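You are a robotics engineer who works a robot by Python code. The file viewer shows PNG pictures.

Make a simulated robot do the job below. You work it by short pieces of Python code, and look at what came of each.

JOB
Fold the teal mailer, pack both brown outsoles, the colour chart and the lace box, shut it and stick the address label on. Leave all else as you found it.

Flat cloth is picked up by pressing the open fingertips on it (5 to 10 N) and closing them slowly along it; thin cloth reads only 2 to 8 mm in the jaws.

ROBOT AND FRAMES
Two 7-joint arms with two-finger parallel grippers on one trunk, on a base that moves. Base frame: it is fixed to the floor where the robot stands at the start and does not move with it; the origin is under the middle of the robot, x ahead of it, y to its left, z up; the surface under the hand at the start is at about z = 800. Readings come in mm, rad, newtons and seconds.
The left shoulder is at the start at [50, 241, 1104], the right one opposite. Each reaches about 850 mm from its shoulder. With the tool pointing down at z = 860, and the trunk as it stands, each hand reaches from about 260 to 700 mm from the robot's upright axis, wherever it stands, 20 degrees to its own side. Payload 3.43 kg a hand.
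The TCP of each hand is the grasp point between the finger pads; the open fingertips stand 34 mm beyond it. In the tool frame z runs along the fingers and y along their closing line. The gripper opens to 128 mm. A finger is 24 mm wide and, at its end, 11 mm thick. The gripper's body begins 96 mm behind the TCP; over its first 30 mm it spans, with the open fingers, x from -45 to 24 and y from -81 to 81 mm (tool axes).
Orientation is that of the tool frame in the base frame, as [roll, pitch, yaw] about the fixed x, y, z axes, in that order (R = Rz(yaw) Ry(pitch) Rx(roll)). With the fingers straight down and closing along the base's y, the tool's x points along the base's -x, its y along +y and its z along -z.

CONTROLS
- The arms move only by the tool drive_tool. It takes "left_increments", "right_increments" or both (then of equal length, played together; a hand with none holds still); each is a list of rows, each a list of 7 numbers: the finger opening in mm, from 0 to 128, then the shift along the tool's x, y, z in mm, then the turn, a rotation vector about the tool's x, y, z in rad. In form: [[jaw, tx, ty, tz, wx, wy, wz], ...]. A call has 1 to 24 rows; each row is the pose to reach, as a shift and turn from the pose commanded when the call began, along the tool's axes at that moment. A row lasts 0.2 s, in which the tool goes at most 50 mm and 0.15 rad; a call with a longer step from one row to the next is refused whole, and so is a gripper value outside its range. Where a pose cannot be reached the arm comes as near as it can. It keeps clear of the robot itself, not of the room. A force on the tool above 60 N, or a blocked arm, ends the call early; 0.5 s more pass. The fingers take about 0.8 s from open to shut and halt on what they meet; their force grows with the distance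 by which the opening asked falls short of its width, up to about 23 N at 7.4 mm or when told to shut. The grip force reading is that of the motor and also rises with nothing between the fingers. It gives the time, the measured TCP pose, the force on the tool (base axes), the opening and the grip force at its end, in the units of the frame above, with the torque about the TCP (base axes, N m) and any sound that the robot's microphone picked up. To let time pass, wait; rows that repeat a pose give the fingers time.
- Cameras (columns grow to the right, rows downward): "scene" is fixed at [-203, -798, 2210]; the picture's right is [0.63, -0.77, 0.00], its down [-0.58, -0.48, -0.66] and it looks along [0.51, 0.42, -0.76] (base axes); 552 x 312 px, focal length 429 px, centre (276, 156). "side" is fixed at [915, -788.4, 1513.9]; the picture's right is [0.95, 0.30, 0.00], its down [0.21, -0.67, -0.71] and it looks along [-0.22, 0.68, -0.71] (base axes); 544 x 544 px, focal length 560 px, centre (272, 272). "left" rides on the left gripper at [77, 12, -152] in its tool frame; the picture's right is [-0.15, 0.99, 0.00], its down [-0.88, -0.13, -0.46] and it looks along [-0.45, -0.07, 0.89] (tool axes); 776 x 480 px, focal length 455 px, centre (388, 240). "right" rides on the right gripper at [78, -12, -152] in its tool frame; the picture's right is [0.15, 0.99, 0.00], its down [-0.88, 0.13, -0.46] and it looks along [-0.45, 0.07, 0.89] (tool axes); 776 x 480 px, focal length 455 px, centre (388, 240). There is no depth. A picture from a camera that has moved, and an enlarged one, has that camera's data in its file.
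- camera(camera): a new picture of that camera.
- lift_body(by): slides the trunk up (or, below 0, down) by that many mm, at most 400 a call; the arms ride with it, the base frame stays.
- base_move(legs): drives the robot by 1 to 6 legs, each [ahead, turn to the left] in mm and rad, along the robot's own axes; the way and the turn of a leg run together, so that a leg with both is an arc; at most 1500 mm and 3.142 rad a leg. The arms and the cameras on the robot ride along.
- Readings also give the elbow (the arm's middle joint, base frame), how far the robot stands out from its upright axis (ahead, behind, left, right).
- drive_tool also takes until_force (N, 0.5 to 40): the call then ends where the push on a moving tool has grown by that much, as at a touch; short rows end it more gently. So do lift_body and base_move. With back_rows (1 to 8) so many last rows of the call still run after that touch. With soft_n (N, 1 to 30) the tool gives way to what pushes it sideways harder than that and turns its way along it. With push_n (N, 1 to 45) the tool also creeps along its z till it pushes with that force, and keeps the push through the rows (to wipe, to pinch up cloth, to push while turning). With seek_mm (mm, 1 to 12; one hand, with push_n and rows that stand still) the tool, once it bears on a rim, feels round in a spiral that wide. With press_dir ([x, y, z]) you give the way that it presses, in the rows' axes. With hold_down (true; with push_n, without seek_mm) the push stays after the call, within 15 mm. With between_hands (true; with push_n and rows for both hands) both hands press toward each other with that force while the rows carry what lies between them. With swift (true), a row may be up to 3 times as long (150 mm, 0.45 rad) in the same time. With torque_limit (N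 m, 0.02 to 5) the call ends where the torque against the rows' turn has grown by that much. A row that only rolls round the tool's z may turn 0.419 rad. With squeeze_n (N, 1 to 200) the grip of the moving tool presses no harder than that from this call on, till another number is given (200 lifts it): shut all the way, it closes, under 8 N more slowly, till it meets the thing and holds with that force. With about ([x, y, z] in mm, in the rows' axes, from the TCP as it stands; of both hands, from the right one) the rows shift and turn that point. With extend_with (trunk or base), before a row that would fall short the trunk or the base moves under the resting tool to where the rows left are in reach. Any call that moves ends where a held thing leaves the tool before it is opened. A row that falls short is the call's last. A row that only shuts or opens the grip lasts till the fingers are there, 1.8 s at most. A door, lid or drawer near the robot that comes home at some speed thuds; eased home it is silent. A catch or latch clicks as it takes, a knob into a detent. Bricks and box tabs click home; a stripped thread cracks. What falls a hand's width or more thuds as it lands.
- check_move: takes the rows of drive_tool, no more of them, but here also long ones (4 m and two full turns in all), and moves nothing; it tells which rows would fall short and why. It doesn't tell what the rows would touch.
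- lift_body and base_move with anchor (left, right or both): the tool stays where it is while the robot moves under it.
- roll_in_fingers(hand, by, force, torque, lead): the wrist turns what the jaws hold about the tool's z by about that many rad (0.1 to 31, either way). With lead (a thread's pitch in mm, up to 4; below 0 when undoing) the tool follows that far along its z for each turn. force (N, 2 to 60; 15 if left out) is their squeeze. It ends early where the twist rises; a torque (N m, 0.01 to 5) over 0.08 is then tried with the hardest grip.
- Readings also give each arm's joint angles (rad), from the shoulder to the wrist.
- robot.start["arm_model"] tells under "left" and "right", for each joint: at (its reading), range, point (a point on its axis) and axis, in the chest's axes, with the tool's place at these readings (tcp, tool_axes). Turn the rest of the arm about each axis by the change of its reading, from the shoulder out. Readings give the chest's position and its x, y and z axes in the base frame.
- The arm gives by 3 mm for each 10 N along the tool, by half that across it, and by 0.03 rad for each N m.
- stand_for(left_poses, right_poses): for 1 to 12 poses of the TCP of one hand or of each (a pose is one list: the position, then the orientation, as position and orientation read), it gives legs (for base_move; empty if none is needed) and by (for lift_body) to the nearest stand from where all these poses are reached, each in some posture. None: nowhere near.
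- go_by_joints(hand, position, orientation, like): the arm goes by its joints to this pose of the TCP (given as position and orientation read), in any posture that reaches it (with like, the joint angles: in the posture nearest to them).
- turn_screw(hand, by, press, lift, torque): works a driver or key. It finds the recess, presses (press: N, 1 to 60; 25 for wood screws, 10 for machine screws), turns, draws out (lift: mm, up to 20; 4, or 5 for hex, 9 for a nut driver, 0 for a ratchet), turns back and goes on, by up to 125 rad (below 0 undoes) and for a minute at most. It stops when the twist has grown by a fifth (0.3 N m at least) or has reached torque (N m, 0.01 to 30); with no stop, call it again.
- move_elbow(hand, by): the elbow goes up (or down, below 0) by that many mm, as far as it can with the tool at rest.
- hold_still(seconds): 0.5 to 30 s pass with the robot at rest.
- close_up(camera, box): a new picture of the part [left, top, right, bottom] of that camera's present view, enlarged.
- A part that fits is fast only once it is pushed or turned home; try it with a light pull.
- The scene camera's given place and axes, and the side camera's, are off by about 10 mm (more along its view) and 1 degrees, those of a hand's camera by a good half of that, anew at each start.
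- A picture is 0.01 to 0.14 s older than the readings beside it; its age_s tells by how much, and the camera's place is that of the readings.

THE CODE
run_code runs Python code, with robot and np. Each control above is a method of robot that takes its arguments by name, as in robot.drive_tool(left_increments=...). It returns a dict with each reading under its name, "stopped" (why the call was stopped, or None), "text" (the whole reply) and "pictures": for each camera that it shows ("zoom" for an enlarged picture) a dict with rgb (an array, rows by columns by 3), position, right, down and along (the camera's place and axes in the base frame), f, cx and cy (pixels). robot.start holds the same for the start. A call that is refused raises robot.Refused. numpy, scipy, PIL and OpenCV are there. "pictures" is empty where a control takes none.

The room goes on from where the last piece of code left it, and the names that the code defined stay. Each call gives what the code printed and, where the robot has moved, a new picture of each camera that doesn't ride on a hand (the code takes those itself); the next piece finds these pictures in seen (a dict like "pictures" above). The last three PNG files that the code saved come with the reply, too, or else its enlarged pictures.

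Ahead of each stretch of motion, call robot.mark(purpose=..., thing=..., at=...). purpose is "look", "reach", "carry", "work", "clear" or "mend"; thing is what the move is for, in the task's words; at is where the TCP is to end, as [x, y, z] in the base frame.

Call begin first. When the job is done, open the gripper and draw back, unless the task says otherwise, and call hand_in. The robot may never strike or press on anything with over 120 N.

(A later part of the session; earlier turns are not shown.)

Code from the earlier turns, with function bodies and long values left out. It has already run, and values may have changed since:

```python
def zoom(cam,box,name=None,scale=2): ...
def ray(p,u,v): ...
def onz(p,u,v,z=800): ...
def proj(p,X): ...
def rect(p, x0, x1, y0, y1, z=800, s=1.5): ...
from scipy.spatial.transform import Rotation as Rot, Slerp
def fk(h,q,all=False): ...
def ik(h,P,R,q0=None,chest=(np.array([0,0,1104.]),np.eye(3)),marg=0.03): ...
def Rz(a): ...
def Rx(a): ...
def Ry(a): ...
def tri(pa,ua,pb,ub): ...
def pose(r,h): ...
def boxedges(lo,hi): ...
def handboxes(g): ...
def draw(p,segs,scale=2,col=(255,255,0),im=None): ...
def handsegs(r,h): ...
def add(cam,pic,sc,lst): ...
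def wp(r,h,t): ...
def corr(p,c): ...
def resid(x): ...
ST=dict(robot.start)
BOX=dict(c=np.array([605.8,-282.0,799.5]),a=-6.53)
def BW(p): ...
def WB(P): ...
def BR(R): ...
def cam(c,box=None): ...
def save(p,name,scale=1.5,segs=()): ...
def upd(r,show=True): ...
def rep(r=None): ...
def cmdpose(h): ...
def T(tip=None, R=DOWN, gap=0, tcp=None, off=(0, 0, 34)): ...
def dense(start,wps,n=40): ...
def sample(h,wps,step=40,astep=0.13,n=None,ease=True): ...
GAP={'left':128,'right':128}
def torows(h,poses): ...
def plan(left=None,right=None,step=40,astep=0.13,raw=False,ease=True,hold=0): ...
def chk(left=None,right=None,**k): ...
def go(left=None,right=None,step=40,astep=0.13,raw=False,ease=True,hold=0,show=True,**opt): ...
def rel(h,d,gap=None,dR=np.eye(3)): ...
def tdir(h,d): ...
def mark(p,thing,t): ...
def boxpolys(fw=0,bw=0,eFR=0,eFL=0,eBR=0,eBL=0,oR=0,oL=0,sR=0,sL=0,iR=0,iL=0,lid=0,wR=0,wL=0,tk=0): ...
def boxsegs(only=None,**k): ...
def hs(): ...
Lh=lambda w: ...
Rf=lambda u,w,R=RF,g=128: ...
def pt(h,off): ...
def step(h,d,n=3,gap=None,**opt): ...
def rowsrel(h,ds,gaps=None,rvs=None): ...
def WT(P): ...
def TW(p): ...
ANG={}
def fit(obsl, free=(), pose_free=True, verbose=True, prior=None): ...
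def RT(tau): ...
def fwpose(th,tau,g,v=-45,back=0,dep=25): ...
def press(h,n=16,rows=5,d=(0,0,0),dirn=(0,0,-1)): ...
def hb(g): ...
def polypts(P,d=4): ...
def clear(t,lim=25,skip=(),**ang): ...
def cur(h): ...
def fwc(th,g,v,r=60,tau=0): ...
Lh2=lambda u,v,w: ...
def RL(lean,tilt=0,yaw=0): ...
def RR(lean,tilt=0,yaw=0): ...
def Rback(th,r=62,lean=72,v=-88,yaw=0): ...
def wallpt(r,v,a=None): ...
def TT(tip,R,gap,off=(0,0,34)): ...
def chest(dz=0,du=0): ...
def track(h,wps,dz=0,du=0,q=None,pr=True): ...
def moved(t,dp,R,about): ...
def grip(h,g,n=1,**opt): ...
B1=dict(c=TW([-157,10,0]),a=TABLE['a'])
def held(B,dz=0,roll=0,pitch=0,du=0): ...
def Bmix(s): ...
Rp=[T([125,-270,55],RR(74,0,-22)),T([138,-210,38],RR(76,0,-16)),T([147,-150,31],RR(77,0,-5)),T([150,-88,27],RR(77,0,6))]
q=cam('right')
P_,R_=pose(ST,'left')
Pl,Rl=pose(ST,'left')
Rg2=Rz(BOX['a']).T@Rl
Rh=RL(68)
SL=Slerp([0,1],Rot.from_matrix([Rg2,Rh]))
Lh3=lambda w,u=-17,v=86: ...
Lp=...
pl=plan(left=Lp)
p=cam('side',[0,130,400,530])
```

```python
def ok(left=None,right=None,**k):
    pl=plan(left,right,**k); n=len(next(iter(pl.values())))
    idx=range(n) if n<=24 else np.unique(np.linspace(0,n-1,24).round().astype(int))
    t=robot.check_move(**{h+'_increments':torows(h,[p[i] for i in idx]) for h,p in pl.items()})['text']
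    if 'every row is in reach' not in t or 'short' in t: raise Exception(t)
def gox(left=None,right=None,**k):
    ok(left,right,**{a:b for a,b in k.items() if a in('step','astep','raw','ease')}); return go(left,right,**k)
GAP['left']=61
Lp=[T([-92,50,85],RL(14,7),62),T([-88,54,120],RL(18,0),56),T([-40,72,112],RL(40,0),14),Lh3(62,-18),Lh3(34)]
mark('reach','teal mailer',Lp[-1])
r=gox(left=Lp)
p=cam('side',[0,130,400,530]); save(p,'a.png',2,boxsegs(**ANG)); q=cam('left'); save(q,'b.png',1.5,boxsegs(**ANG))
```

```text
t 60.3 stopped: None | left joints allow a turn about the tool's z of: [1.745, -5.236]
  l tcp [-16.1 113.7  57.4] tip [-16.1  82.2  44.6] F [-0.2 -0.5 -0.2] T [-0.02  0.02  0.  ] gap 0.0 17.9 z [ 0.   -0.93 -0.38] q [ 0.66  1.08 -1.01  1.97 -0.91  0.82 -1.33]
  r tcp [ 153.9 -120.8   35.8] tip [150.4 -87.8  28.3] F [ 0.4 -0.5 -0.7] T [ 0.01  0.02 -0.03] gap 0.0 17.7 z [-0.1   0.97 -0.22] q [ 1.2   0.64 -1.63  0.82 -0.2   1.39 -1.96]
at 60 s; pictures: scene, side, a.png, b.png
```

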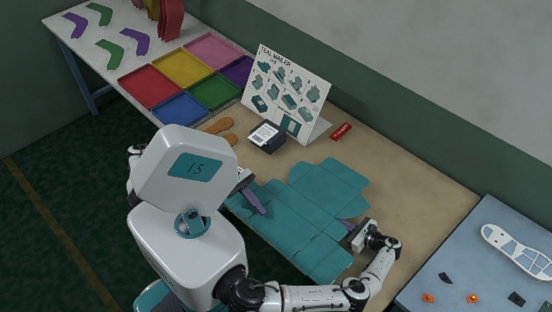

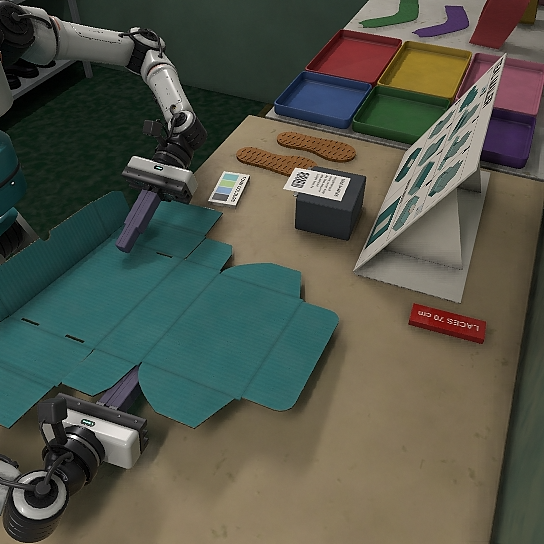

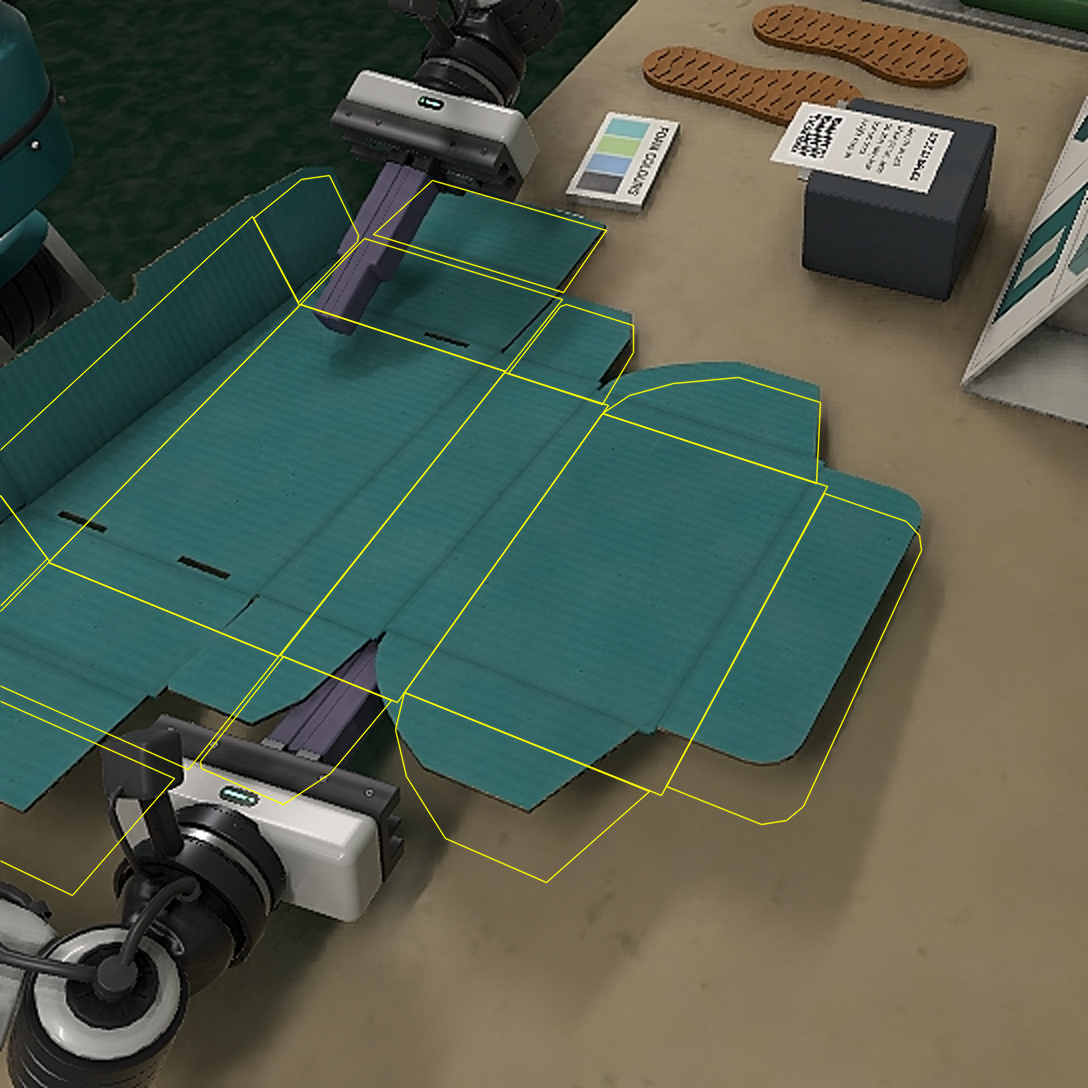

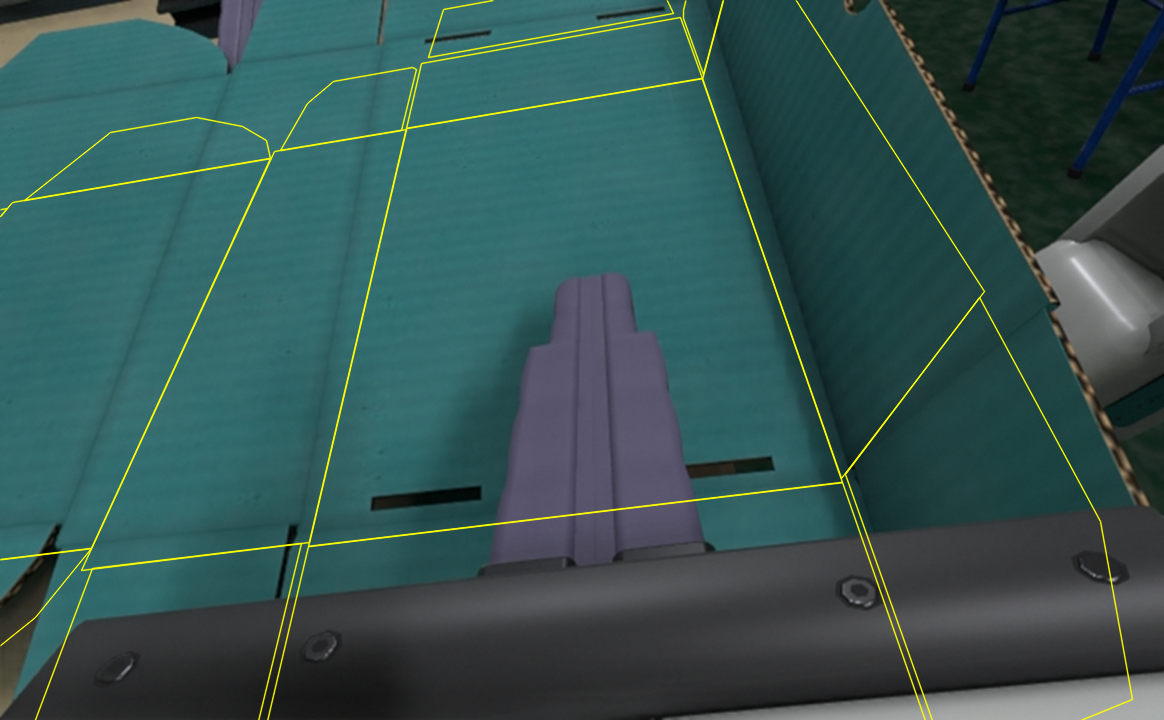

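```python
mark('work','teal mailer',Lh3(3))
d=WB(Lh3(5)[0])-WB(pose(ST,'left')[0])
rows=rowsrel('left',[d*s for s in (.25,.5,.7,.85,.95,1,1,1,1,1)])
r=upd(robot.drive_tool(left_increments=rows[:6]))
r=press('left',30,rows=7)
print(pt('left',(-12,0,34)))
p=cam('side',[0,130,400,530]); save(p,'a.png',2,boxsegs(**ANG,bw=30)); q=cam('left'); save(q,'b.png',1.5,boxsegs(**ANG,bw=30));q2=cam('right'); save(q2,'c.png',1.5,boxsegs(**ANG,bw=30))
```

```text
t 61.7 stopped: None | left joints allow a turn about the tool's z of: [1.745, -5.411]
  l tcp [-16.6 112.3  34.1] tip [-16.4  80.7  21.7] F [ 0.7  3.1 12.5] T [-0.31 -0.09  0.04] gap 0.0 18.4 z [ 0.01 -0.93 -0.37] q [ 0.61  1.05 -1.01  1.92 -0.9   0.8  -1.41]
  r tcp [ 153.2 -119.5   34.7] tip [149.7 -86.6  27.2] F [ 0.  -0.2 -2.7] T [ 0.06 -0.06  0.01] gap 0.0 17.6 z [-0.1   0.97 -0.22] q [ 1.2   0.64 -1.63  0.82 -0.19  1.39 -1.96]
t 63.2 stopped: None | left joints allow a turn about the tool's z of: [1.745, -5.411]
  l tcp [-16.1 112.4  32.3] tip [-16.   80.4  20.7] F [-1.3  2.3 29.9] T [-0.78 -0.05 -0.02] gap 0.0 18.7 z [ 0.   -0.94 -0.34] q [ 0.58  1.04 -1.    1.9  -0.87  0.81 -1.46]
  r tcp [ 153.5 -120.3   35.5] tip [150.  -87.3  28. ] F [-1.  -0.5 -6.7] T [ 0.08 -0.11  0.02] gap 0.0 17.7 z [-0.1   0.97 -0.22] q [ 1.2   0.64 -1.63  0.82 -0.19  1.39 -1.96]
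[-15.84  84.52   9.44]
at 63 s; pictures: scene, side, a.png, b.png, c.png
```

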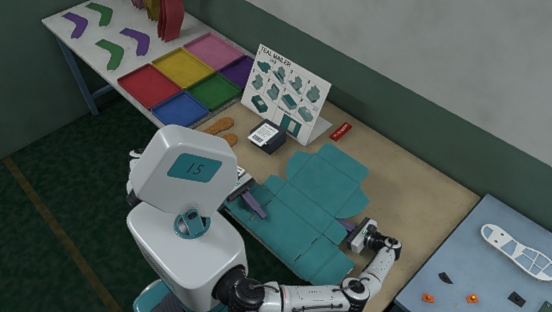

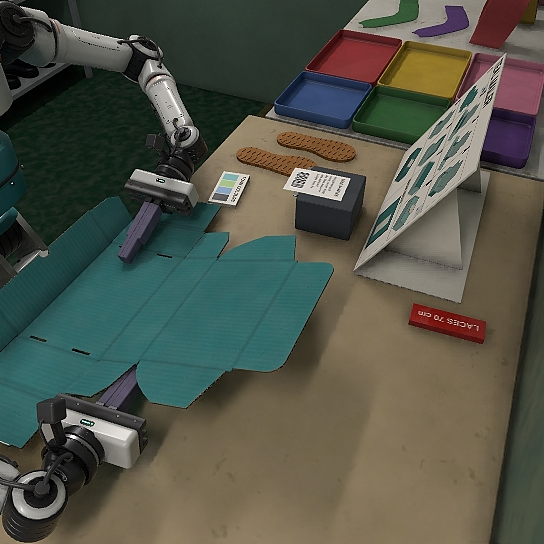

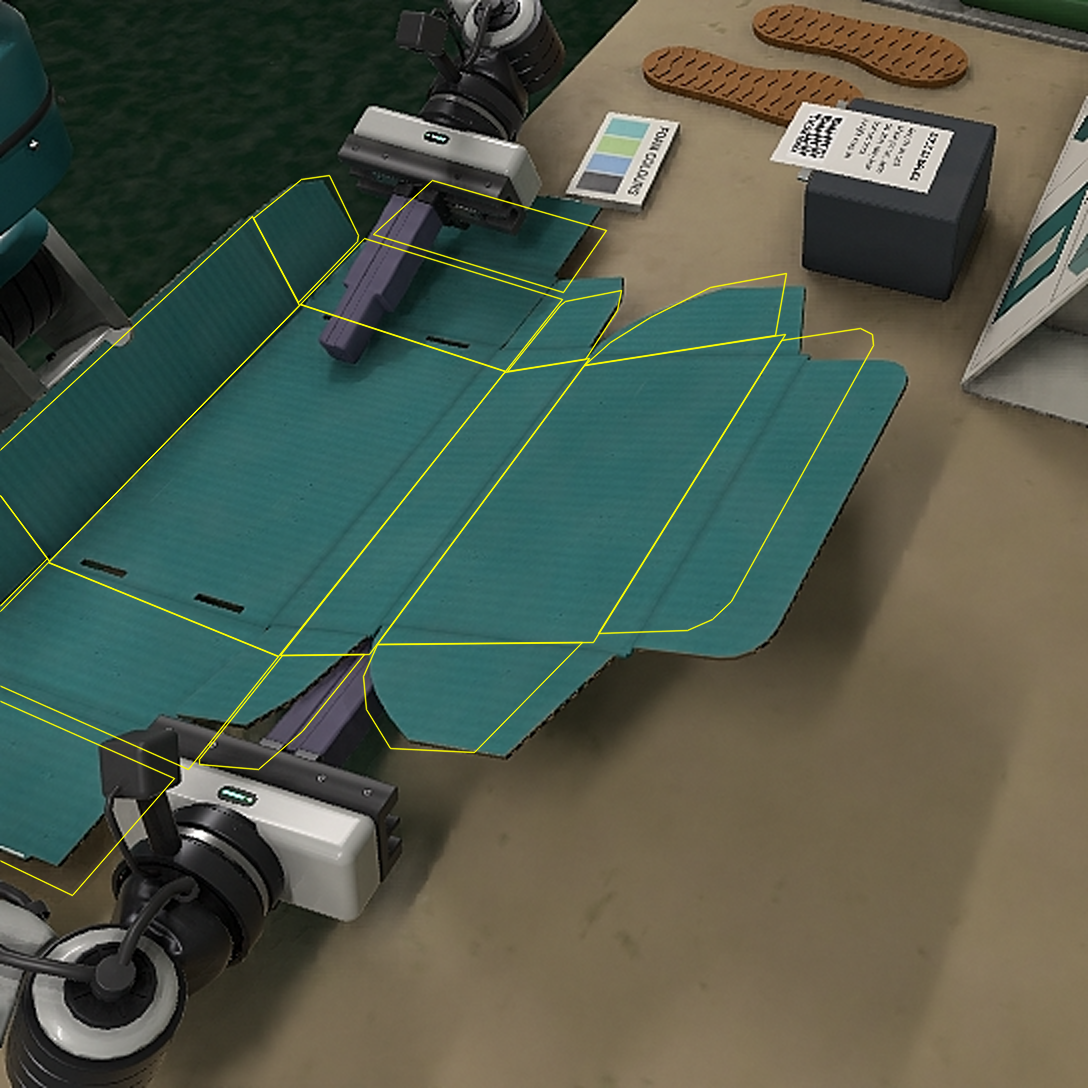

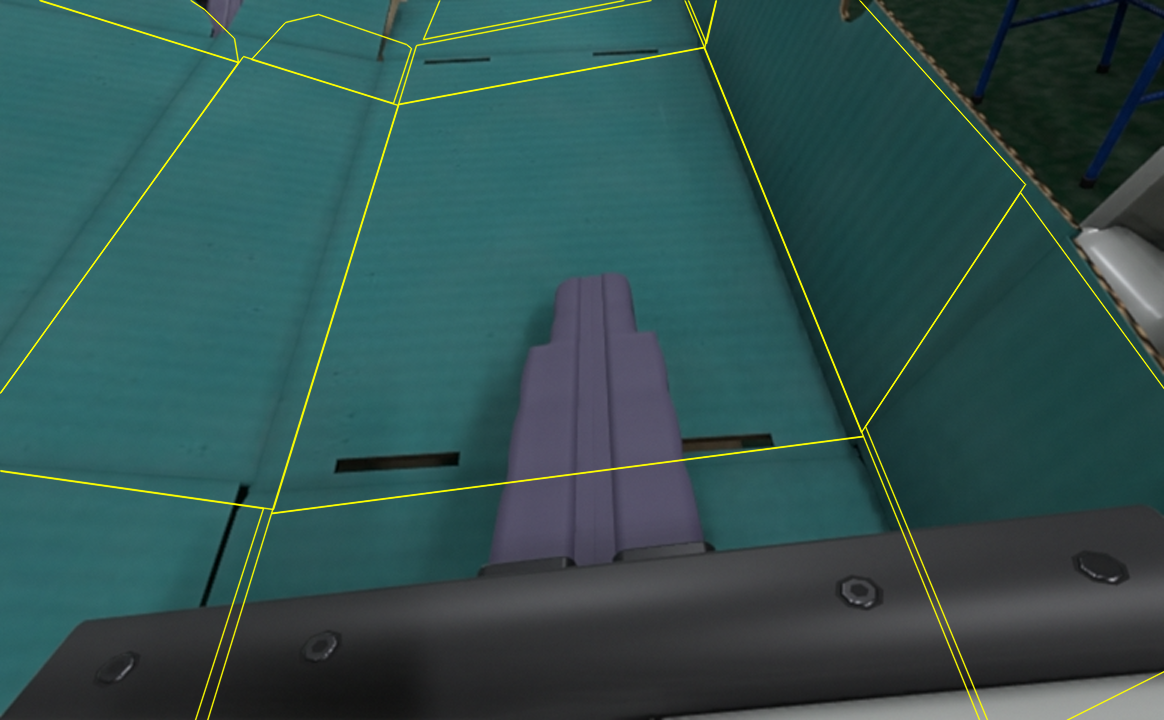

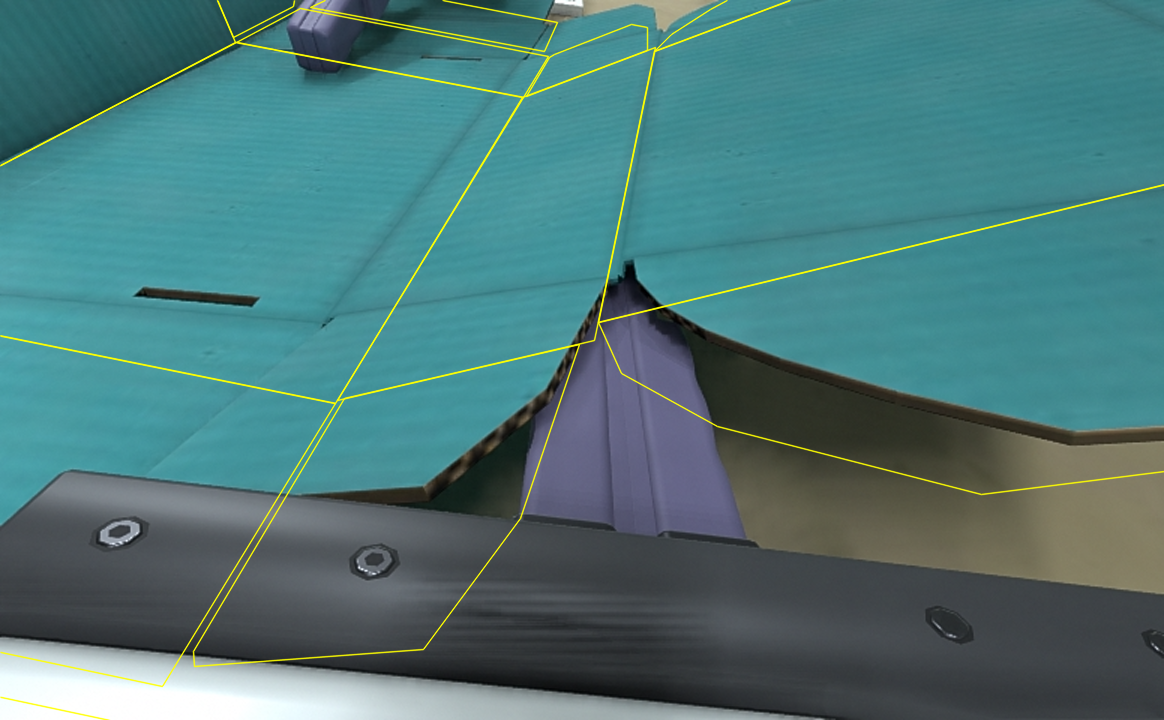

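```python
mark('work','teal mailer',Lh3(3))
r=press('left',44,rows=7)
print(pt('left',(-12,0,34)),[l for l in r['text'].split('\n') if 'mean' in l])
q2=cam('right'); save(q2,'c.png',1.5,boxsegs(**ANG,bw=35))
```

```text
t 64.8 stopped: None | left joints allow a turn about the tool's z of: [1.745, -5.585]
  l tcp [-15.7 110.5  24.3] tip [-15.6  78.3  13.4] F [-0.4  0.9 43.2] T [-1.23  0.01 -0.02] gap 0.0 18.1 z [ 0.   -0.95 -0.32] q [ 0.55  1.02 -0.99  1.87 -0.85  0.82 -1.51]
  r tcp [ 152.5 -120.7   36.4] tip [149.  -87.8  28.8] F [ 1.2 -2.6 -5.3] T [ 0.05 -0.02  0.02] gap 0.0 18.2 z [-0.1   0.97 -0.22] q [ 1.2   0.64 -1.63  0.81 -0.2   1.4  -1.96]
[-15.38  82.2    2.01] ['left_mean force: [-0.88, 2.01, 37.12]', 'right_mean force: [0.47, -1.27, -6.45]']
at 65 s; pictures: scene, side, c.png
```

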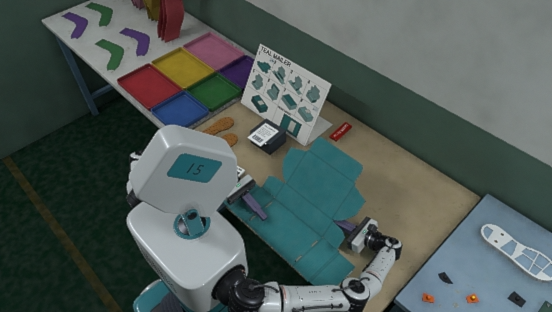

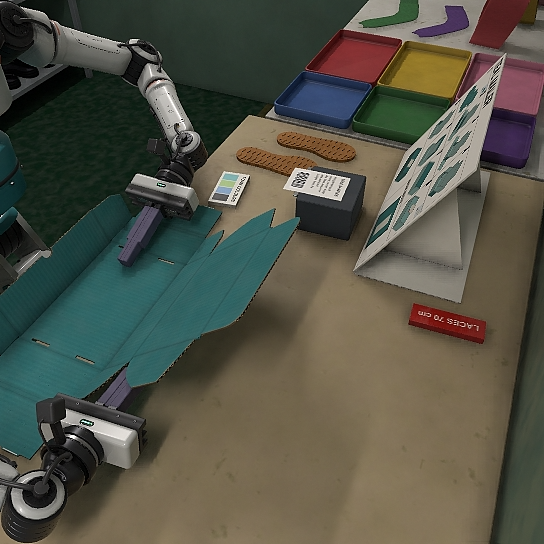

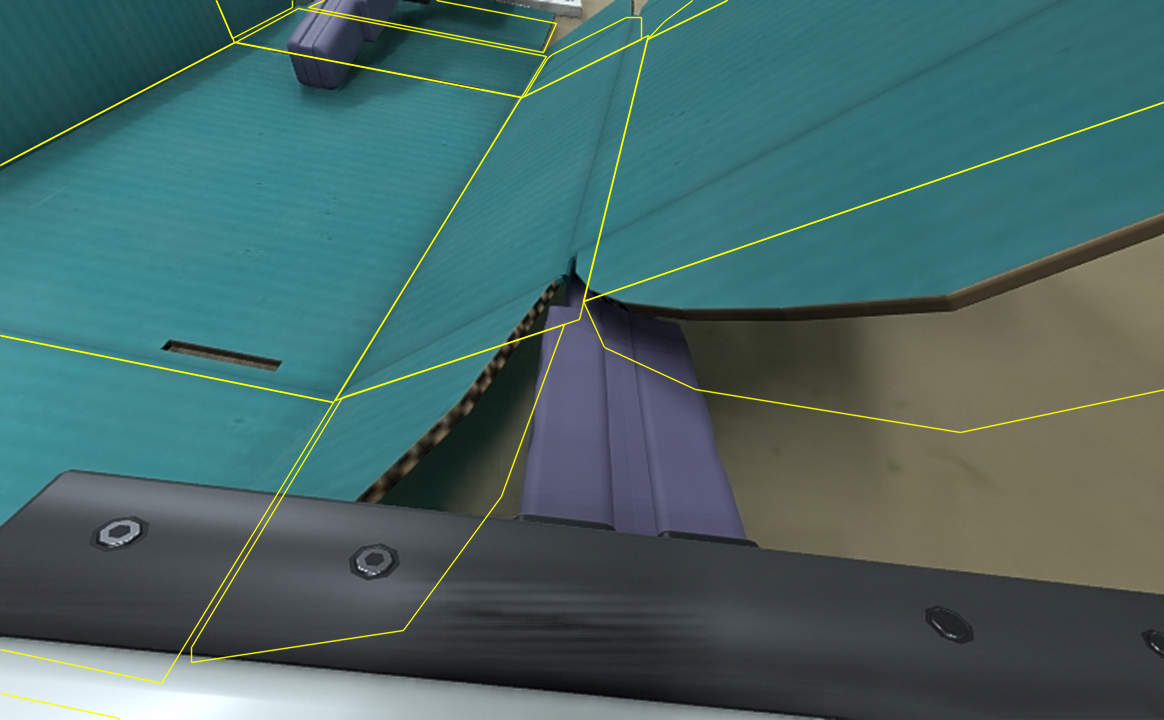

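```python
def Rback(th,r=63,lean=74,v=-86,yaw=8):
    t=np.radians(th); n=np.array([np.sin(t),0,-np.cos(t)]); e=np.array([82.5+r*np.cos(t),v,1.5+r*np.sin(t)])
    R=RR(lean,0,yaw); cs=np.array([[x,y,0] for x in(-12,12) for y in(-11,11)],float)
    return T(e+n*(2-np.min((cs@R.T)@n)),R,0)
path=[Rback(a,r=rr,lean=l) for a,rr,l in((50,67,77),(60,65,77),(70,64,76),(80,63,75),(90,63,74),(100,63,73),(110,63,72),(120,63,71),(130,63,70))]
print([WB(t[0]+34*t[1][:,2]).round(0) for t in path[:2]])
print(clear(cur('left'),15,skip=('base',),bw=135),clear(path[-1],10,bw=130))
mark('work','teal mailer',path[-1])
r=gox(right=path,step=10,hold=2)
print([l for l in r['text'].split('\n') if 'mean' in l])
p=cam('side',[0,130,400,530]); save(p,'a.png',2,boxsegs(**ANG,bw=130)); q=cam('left'); save(q,'b.png',1.5,boxsegs(**ANG,bw=130))
```

```text
[array([139., -86.,  41.]), array([130., -86.,  49.])]
[(4.7, 'eBL', 'body'), (10.7, 'iL', 'motor'), (11.3, 'oL', 'r1'), (11.6, 'oL', 'r2'), (14.3, 'eFL', 'body'), (14.8, 'oL', 'f1'), (14.9, 'oL', 'f2')] [(3.3, 'back', 'f2'), (8.9, 'eBR', 'r2'), (9.5, 'back', 'r2')]
t 67.7 stopped: None | right joints allow a turn about the tool's z of: [5.236, -1.396]
  l tcp [-16.  110.   24.3] tip [-15.7  77.8  13.5] F [-1.  -1.6 42.8] T [-1.19  0.02  0.  ] gap 0.0 18.2 z [ 0.01 -0.95 -0.32] q [ 0.55  1.01 -0.99  1.87 -0.84  0.82 -1.51]
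  r tcp [  61.3 -117.    72.1] tip [ 57.3 -85.3  60.4] F [ 5.7 -0.9 -1.4] T [-0.05 -0.14 -0.11] gap 0.0 17.7 z [-0.12  0.93 -0.34] q [ 1.3   1.   -1.67  1.51 -0.36  1.08 -1.78]
['left_mean force: [-0.9, -0.46, 42.65]', 'right_mean force: [4.03, -1.5, -1.43]']
at 68 s; pictures: scene, side, a.png, b.png
```

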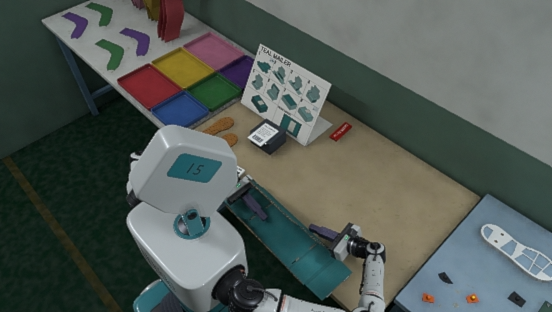

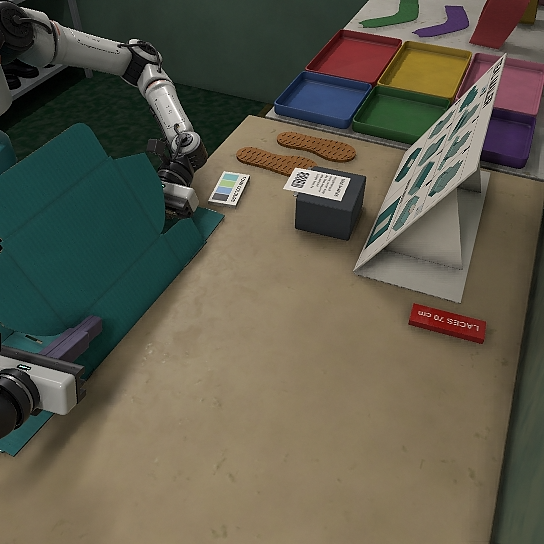

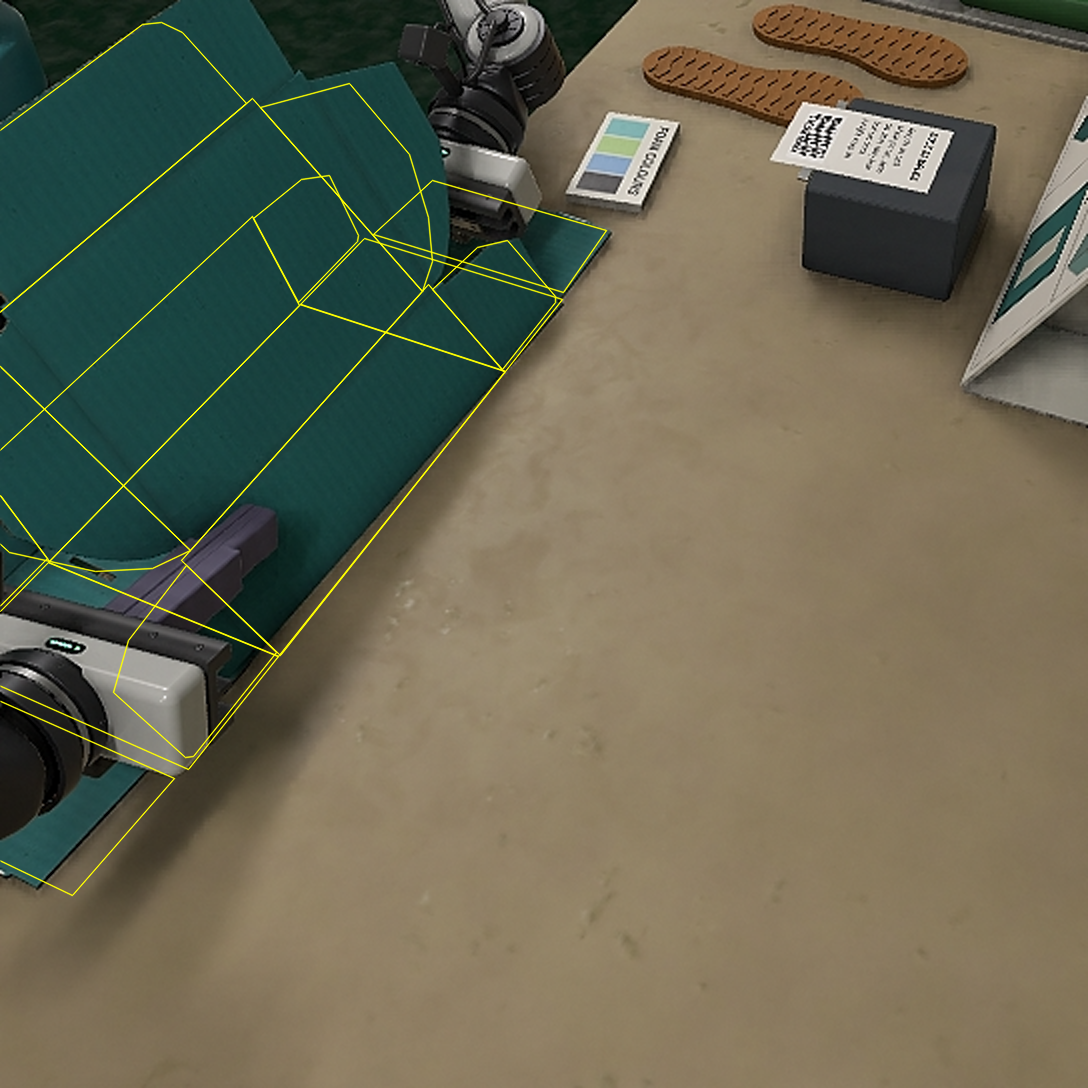

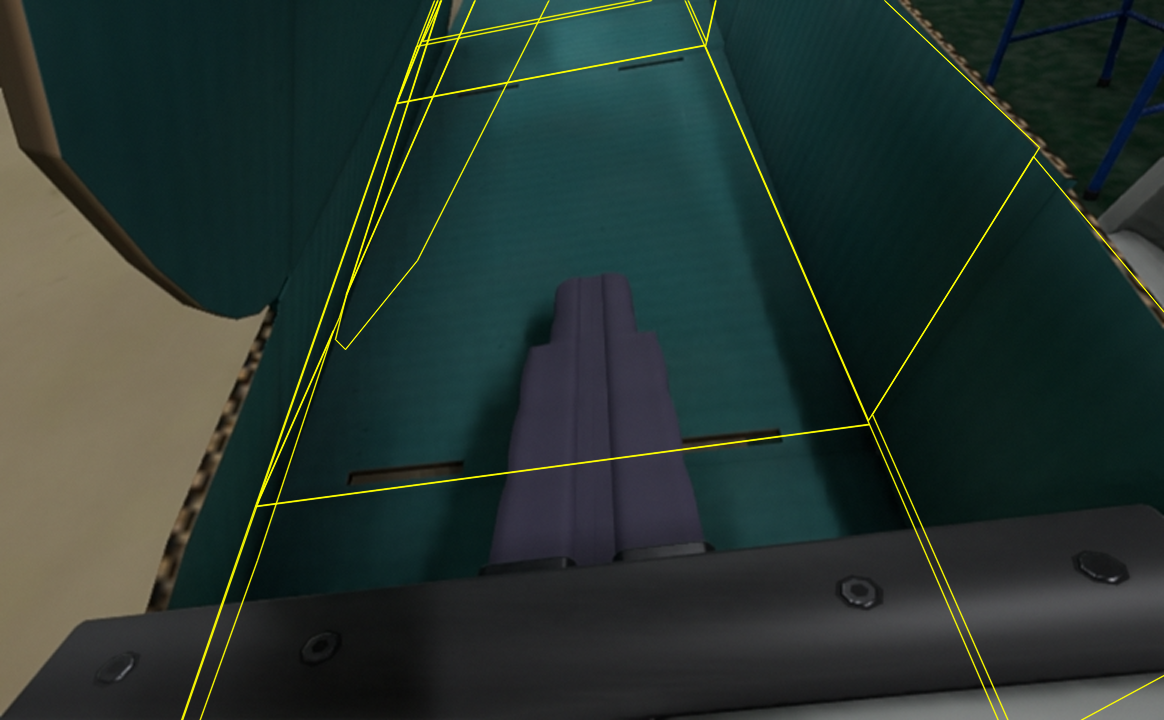

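```python
ANG['bw']=120
fit([(p,2,[((611,233),'iL',2),((39,886),'iR',2),((395,62),'wL',4),((299,71),'lid',2)]),(q,1.5,[((287,277),'lid',3),((716,47),'base',0),((1073,182),'front',2),((63,152),'wL',3)])],free=['bw','fw'])
save(p,'a.png',2,boxsegs(**ANG));save(q,'b.png',1.5,boxsegs(**ANG))
print(pt('right',(0,0,34)),pt('left',(-12,0,34)))
for a in (130,135,140,145): print(a,clear(cur('left'),15,skip=('base','oL','iL'),bw=a))
```

```text
box [ 446.55 -251.94  800.  ] -8.75 table frame [-161.63   11.76    0.  ] -2.22 {'fw': 71.1, 'bw': 119.1} res 4.3 1.85
[ 65.21 -84.61  60.39] [-13.99  79.37   2.09]
130 [(4.0, 'eBL', 'body'), (10.0, 'eFL', 'body')]
135 [(4.3, 'eBL', 'body'), (10.0, 'eFL', 'body')]
140 [(5.3, 'eBL', 'body'), (10.0, 'eFL', 'body'), (11.8, 'wL', 'r2')]
145 [(3.5, 'wL', 'r2'), (6.5, 'eBL', 'body'), (9.5, 'wL', 'body'), (9.6, 'wL', 'r1'), (10.0, 'eFL', 'body'), (12.7, 'lid', 'r2')]
at 68 s; pictures: a.png, b.png
```

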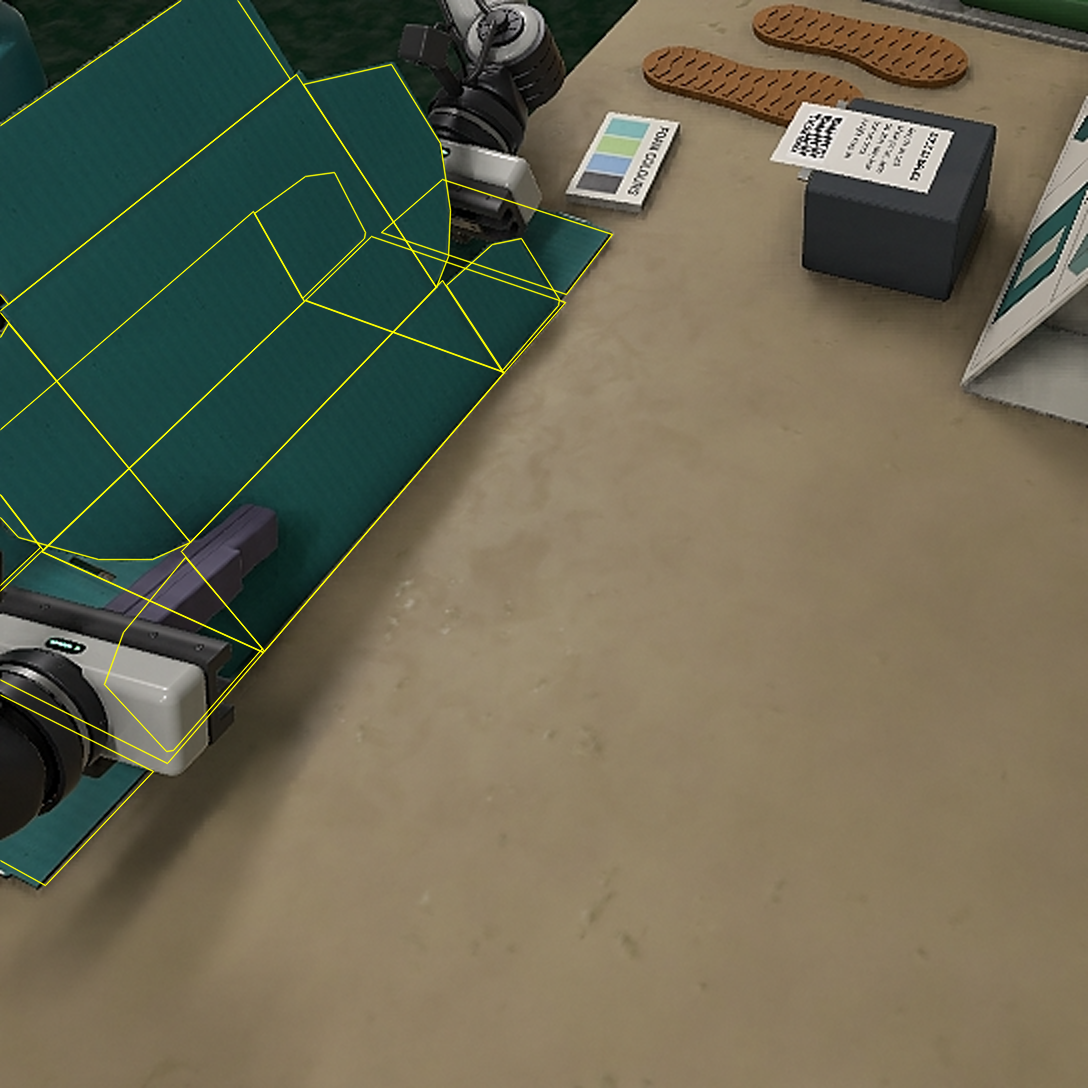

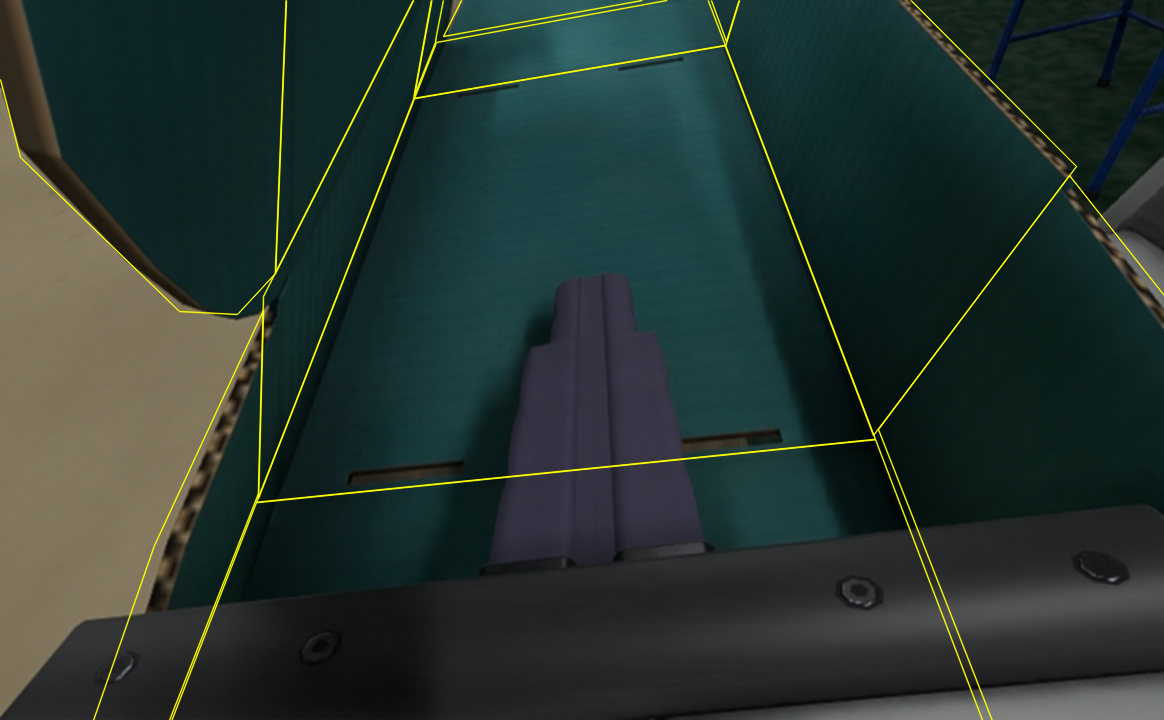

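```python
path=[Rback(a,r=rr,lean=l,v=-84,yaw=10) for a,rr,l in((126,60,70),(132,58.5,69),(137,57.5,68),(142,57,68))]
print([WB(t[0]+34*t[1][:,2]).round(0) for t in path])
mark('work','teal mailer',path[-1])
r=gox(right=path,step=6,hold=3)
print([l for l in r['text'].split('\n') if 'mean' in l])
p=cam('side',[0,100,400,500]); save(p,'a.png',2,boxsegs(**{**ANG,'bw':140})); q=cam('left'); save(q,'b.png',1.5,boxsegs(**{**ANG,'bw':140}))
```

```text
[array([ 61., -84.,  60.]), array([ 56., -84.,  56.]), array([ 52., -84.,  53.]), array([ 48., -84.,  50.])]
t 69.4 stopped: None | right joints allow a turn about the tool's z of: [5.236, -1.396]
  l tcp [-15.5 107.7  24.3] tip [-14.   75.5  13.5] F [-0.1 -0.7 42. ] T [-1.24 -0.06 -0.04] gap 0.0 17.8 z [ 0.04 -0.95 -0.32] q [ 0.56  1.02 -0.98  1.88 -0.85  0.82 -1.51]
  r tcp [  54.9 -115.3   64.9] tip [ 49.4 -84.1  52.4] F [ 4.3 -1.2  2.6] T [ 0.01 -0.06 -0.08] gap 0.0 18.2 z [-0.16  0.92 -0.37] q [ 1.34  1.03 -1.74  1.58 -0.36  1.03 -1.78]
['left_mean force: [-0.4, -0.35, 42.53]', 'right_mean force: [4.65, -1.88, 1.95]']
at 69 s; pictures: scene, side, a.png, b.png
```

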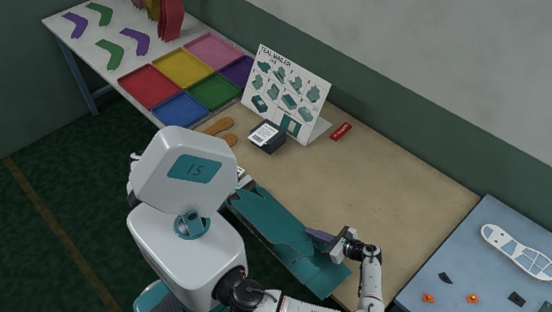

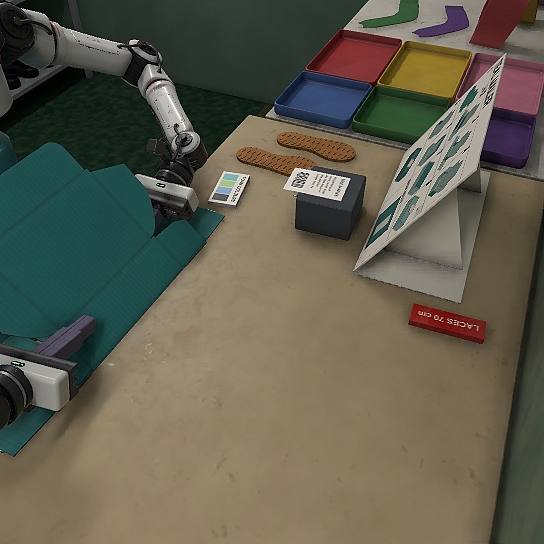

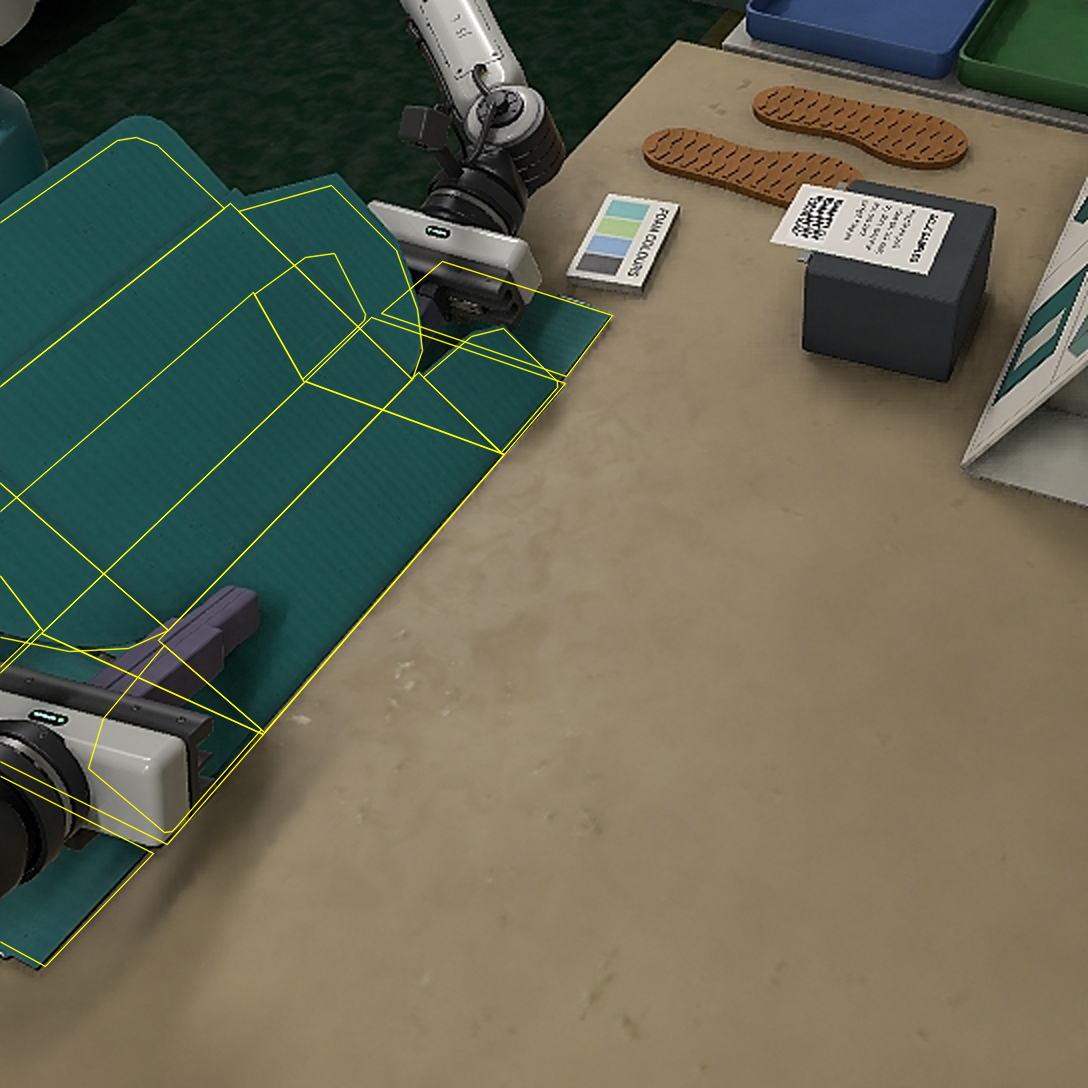

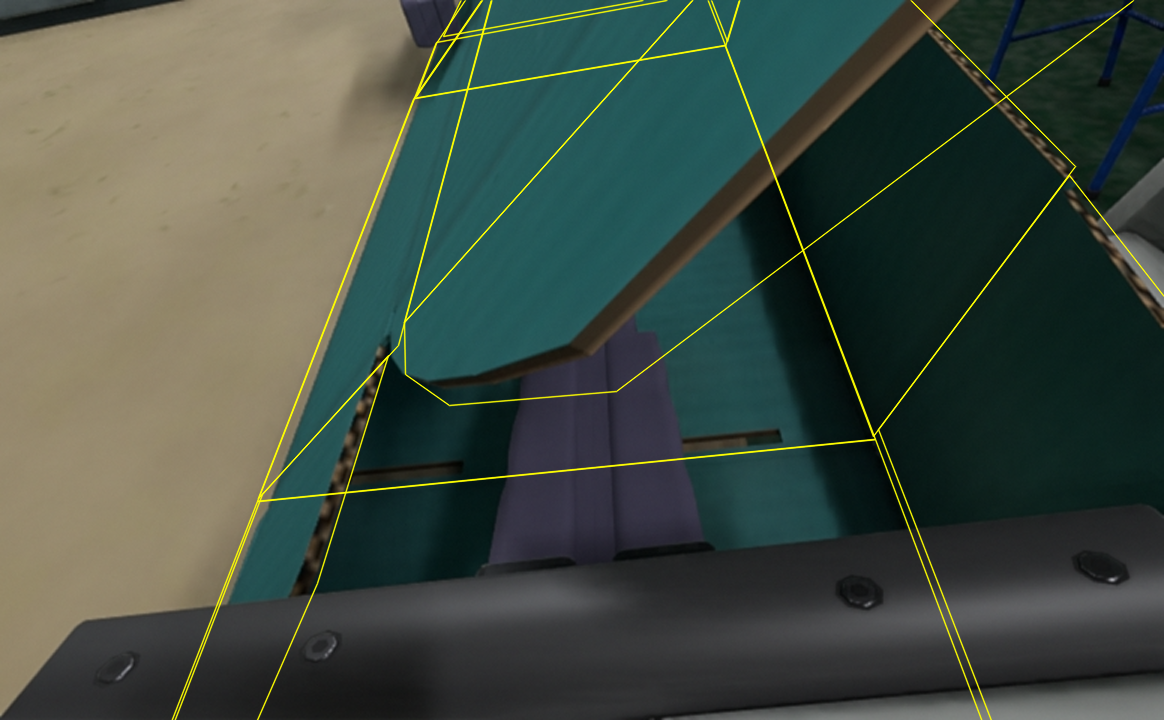

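```python
path=[Rback(a,r=rr,lean=l,v=-84,yaw=10) for a,rr,l in((146,56,68),(151,55,68))]
r=gox(right=path,step=4,hold=2)
print([l for l in r['text'].split('\n') if 'mean' in l])
p=cam('side',[0,100,400,500]); save(p,'a.png',1.6,boxsegs(**{**ANG,'bw':146}))
path=[Rback(a,r=60,lean=l,v=v,yaw=9) for a,l,v in((138,68,-84),(120,70,-84),(100,72,-86),(80,74,-90),(64,75,-96))]
mark('clear','teal mailer',path[-1])
r=gox(right=path,step=16,hold=0)
p=cam('side',[0,100,400,500]); save(p,'b.png',2,boxsegs(**{**ANG,'bw':72})); q=cam('left'); save(q,'c.png',1.5,boxsegs(**{**ANG,'bw':72}))
```

```text
t 70.7 stopped: None | right joints allow a turn about the tool's z of: [5.236, -1.396]
  l tcp [-15.6 107.8  24.2] tip [-14.1  75.6  13.4] F [ 0.1  0.1 42.8] T [-1.22 -0.05  0.  ] gap 0.0 17.6 z [ 0.04 -0.95 -0.32] q [ 0.56  1.02 -0.98  1.87 -0.84  0.82 -1.51]
  r tcp [  48.1 -115.9   59. ] tip [ 42.7 -84.7  46.6] F [7.  2.  5.8] T [ 0.24 -0.05 -0.24] gap 0.0 18.0 z [-0.16  0.92 -0.36] q [ 1.32  1.04 -1.74  1.6  -0.36  1.02 -1.79]
['left_mean force: [-0.12, -1.34, 42.78]', 'right_mean force: [6.83, 0.63, 6.86]']
t 73.4 stopped: None | right joints allow a turn about the tool's z of: [5.236, -1.222]
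  l tcp [-15.6 107.8  24.3] tip [-14.2  75.6  13.5] F [-0.1 -0.9 41.6] T [-1.18 -0.04 -0.01] gap 0.0 18.0 z [ 0.04 -0.95 -0.32] q [ 0.56  1.02 -0.98  1.88 -0.85  0.82 -1.5 ]
  r tcp [ 131.2 -128.7   49.6] tip [125.8 -96.5  40.1] F [-0.3  0.5 -0.1] T [-0.02 -0.   -0.02] gap 0.0 17.9 z [-0.16  0.95 -0.28] q [ 1.24  0.8  -1.64  1.08 -0.26  1.3  -1.88]
at 73 s; pictures: scene, side, a.png, b.png, c.png
```

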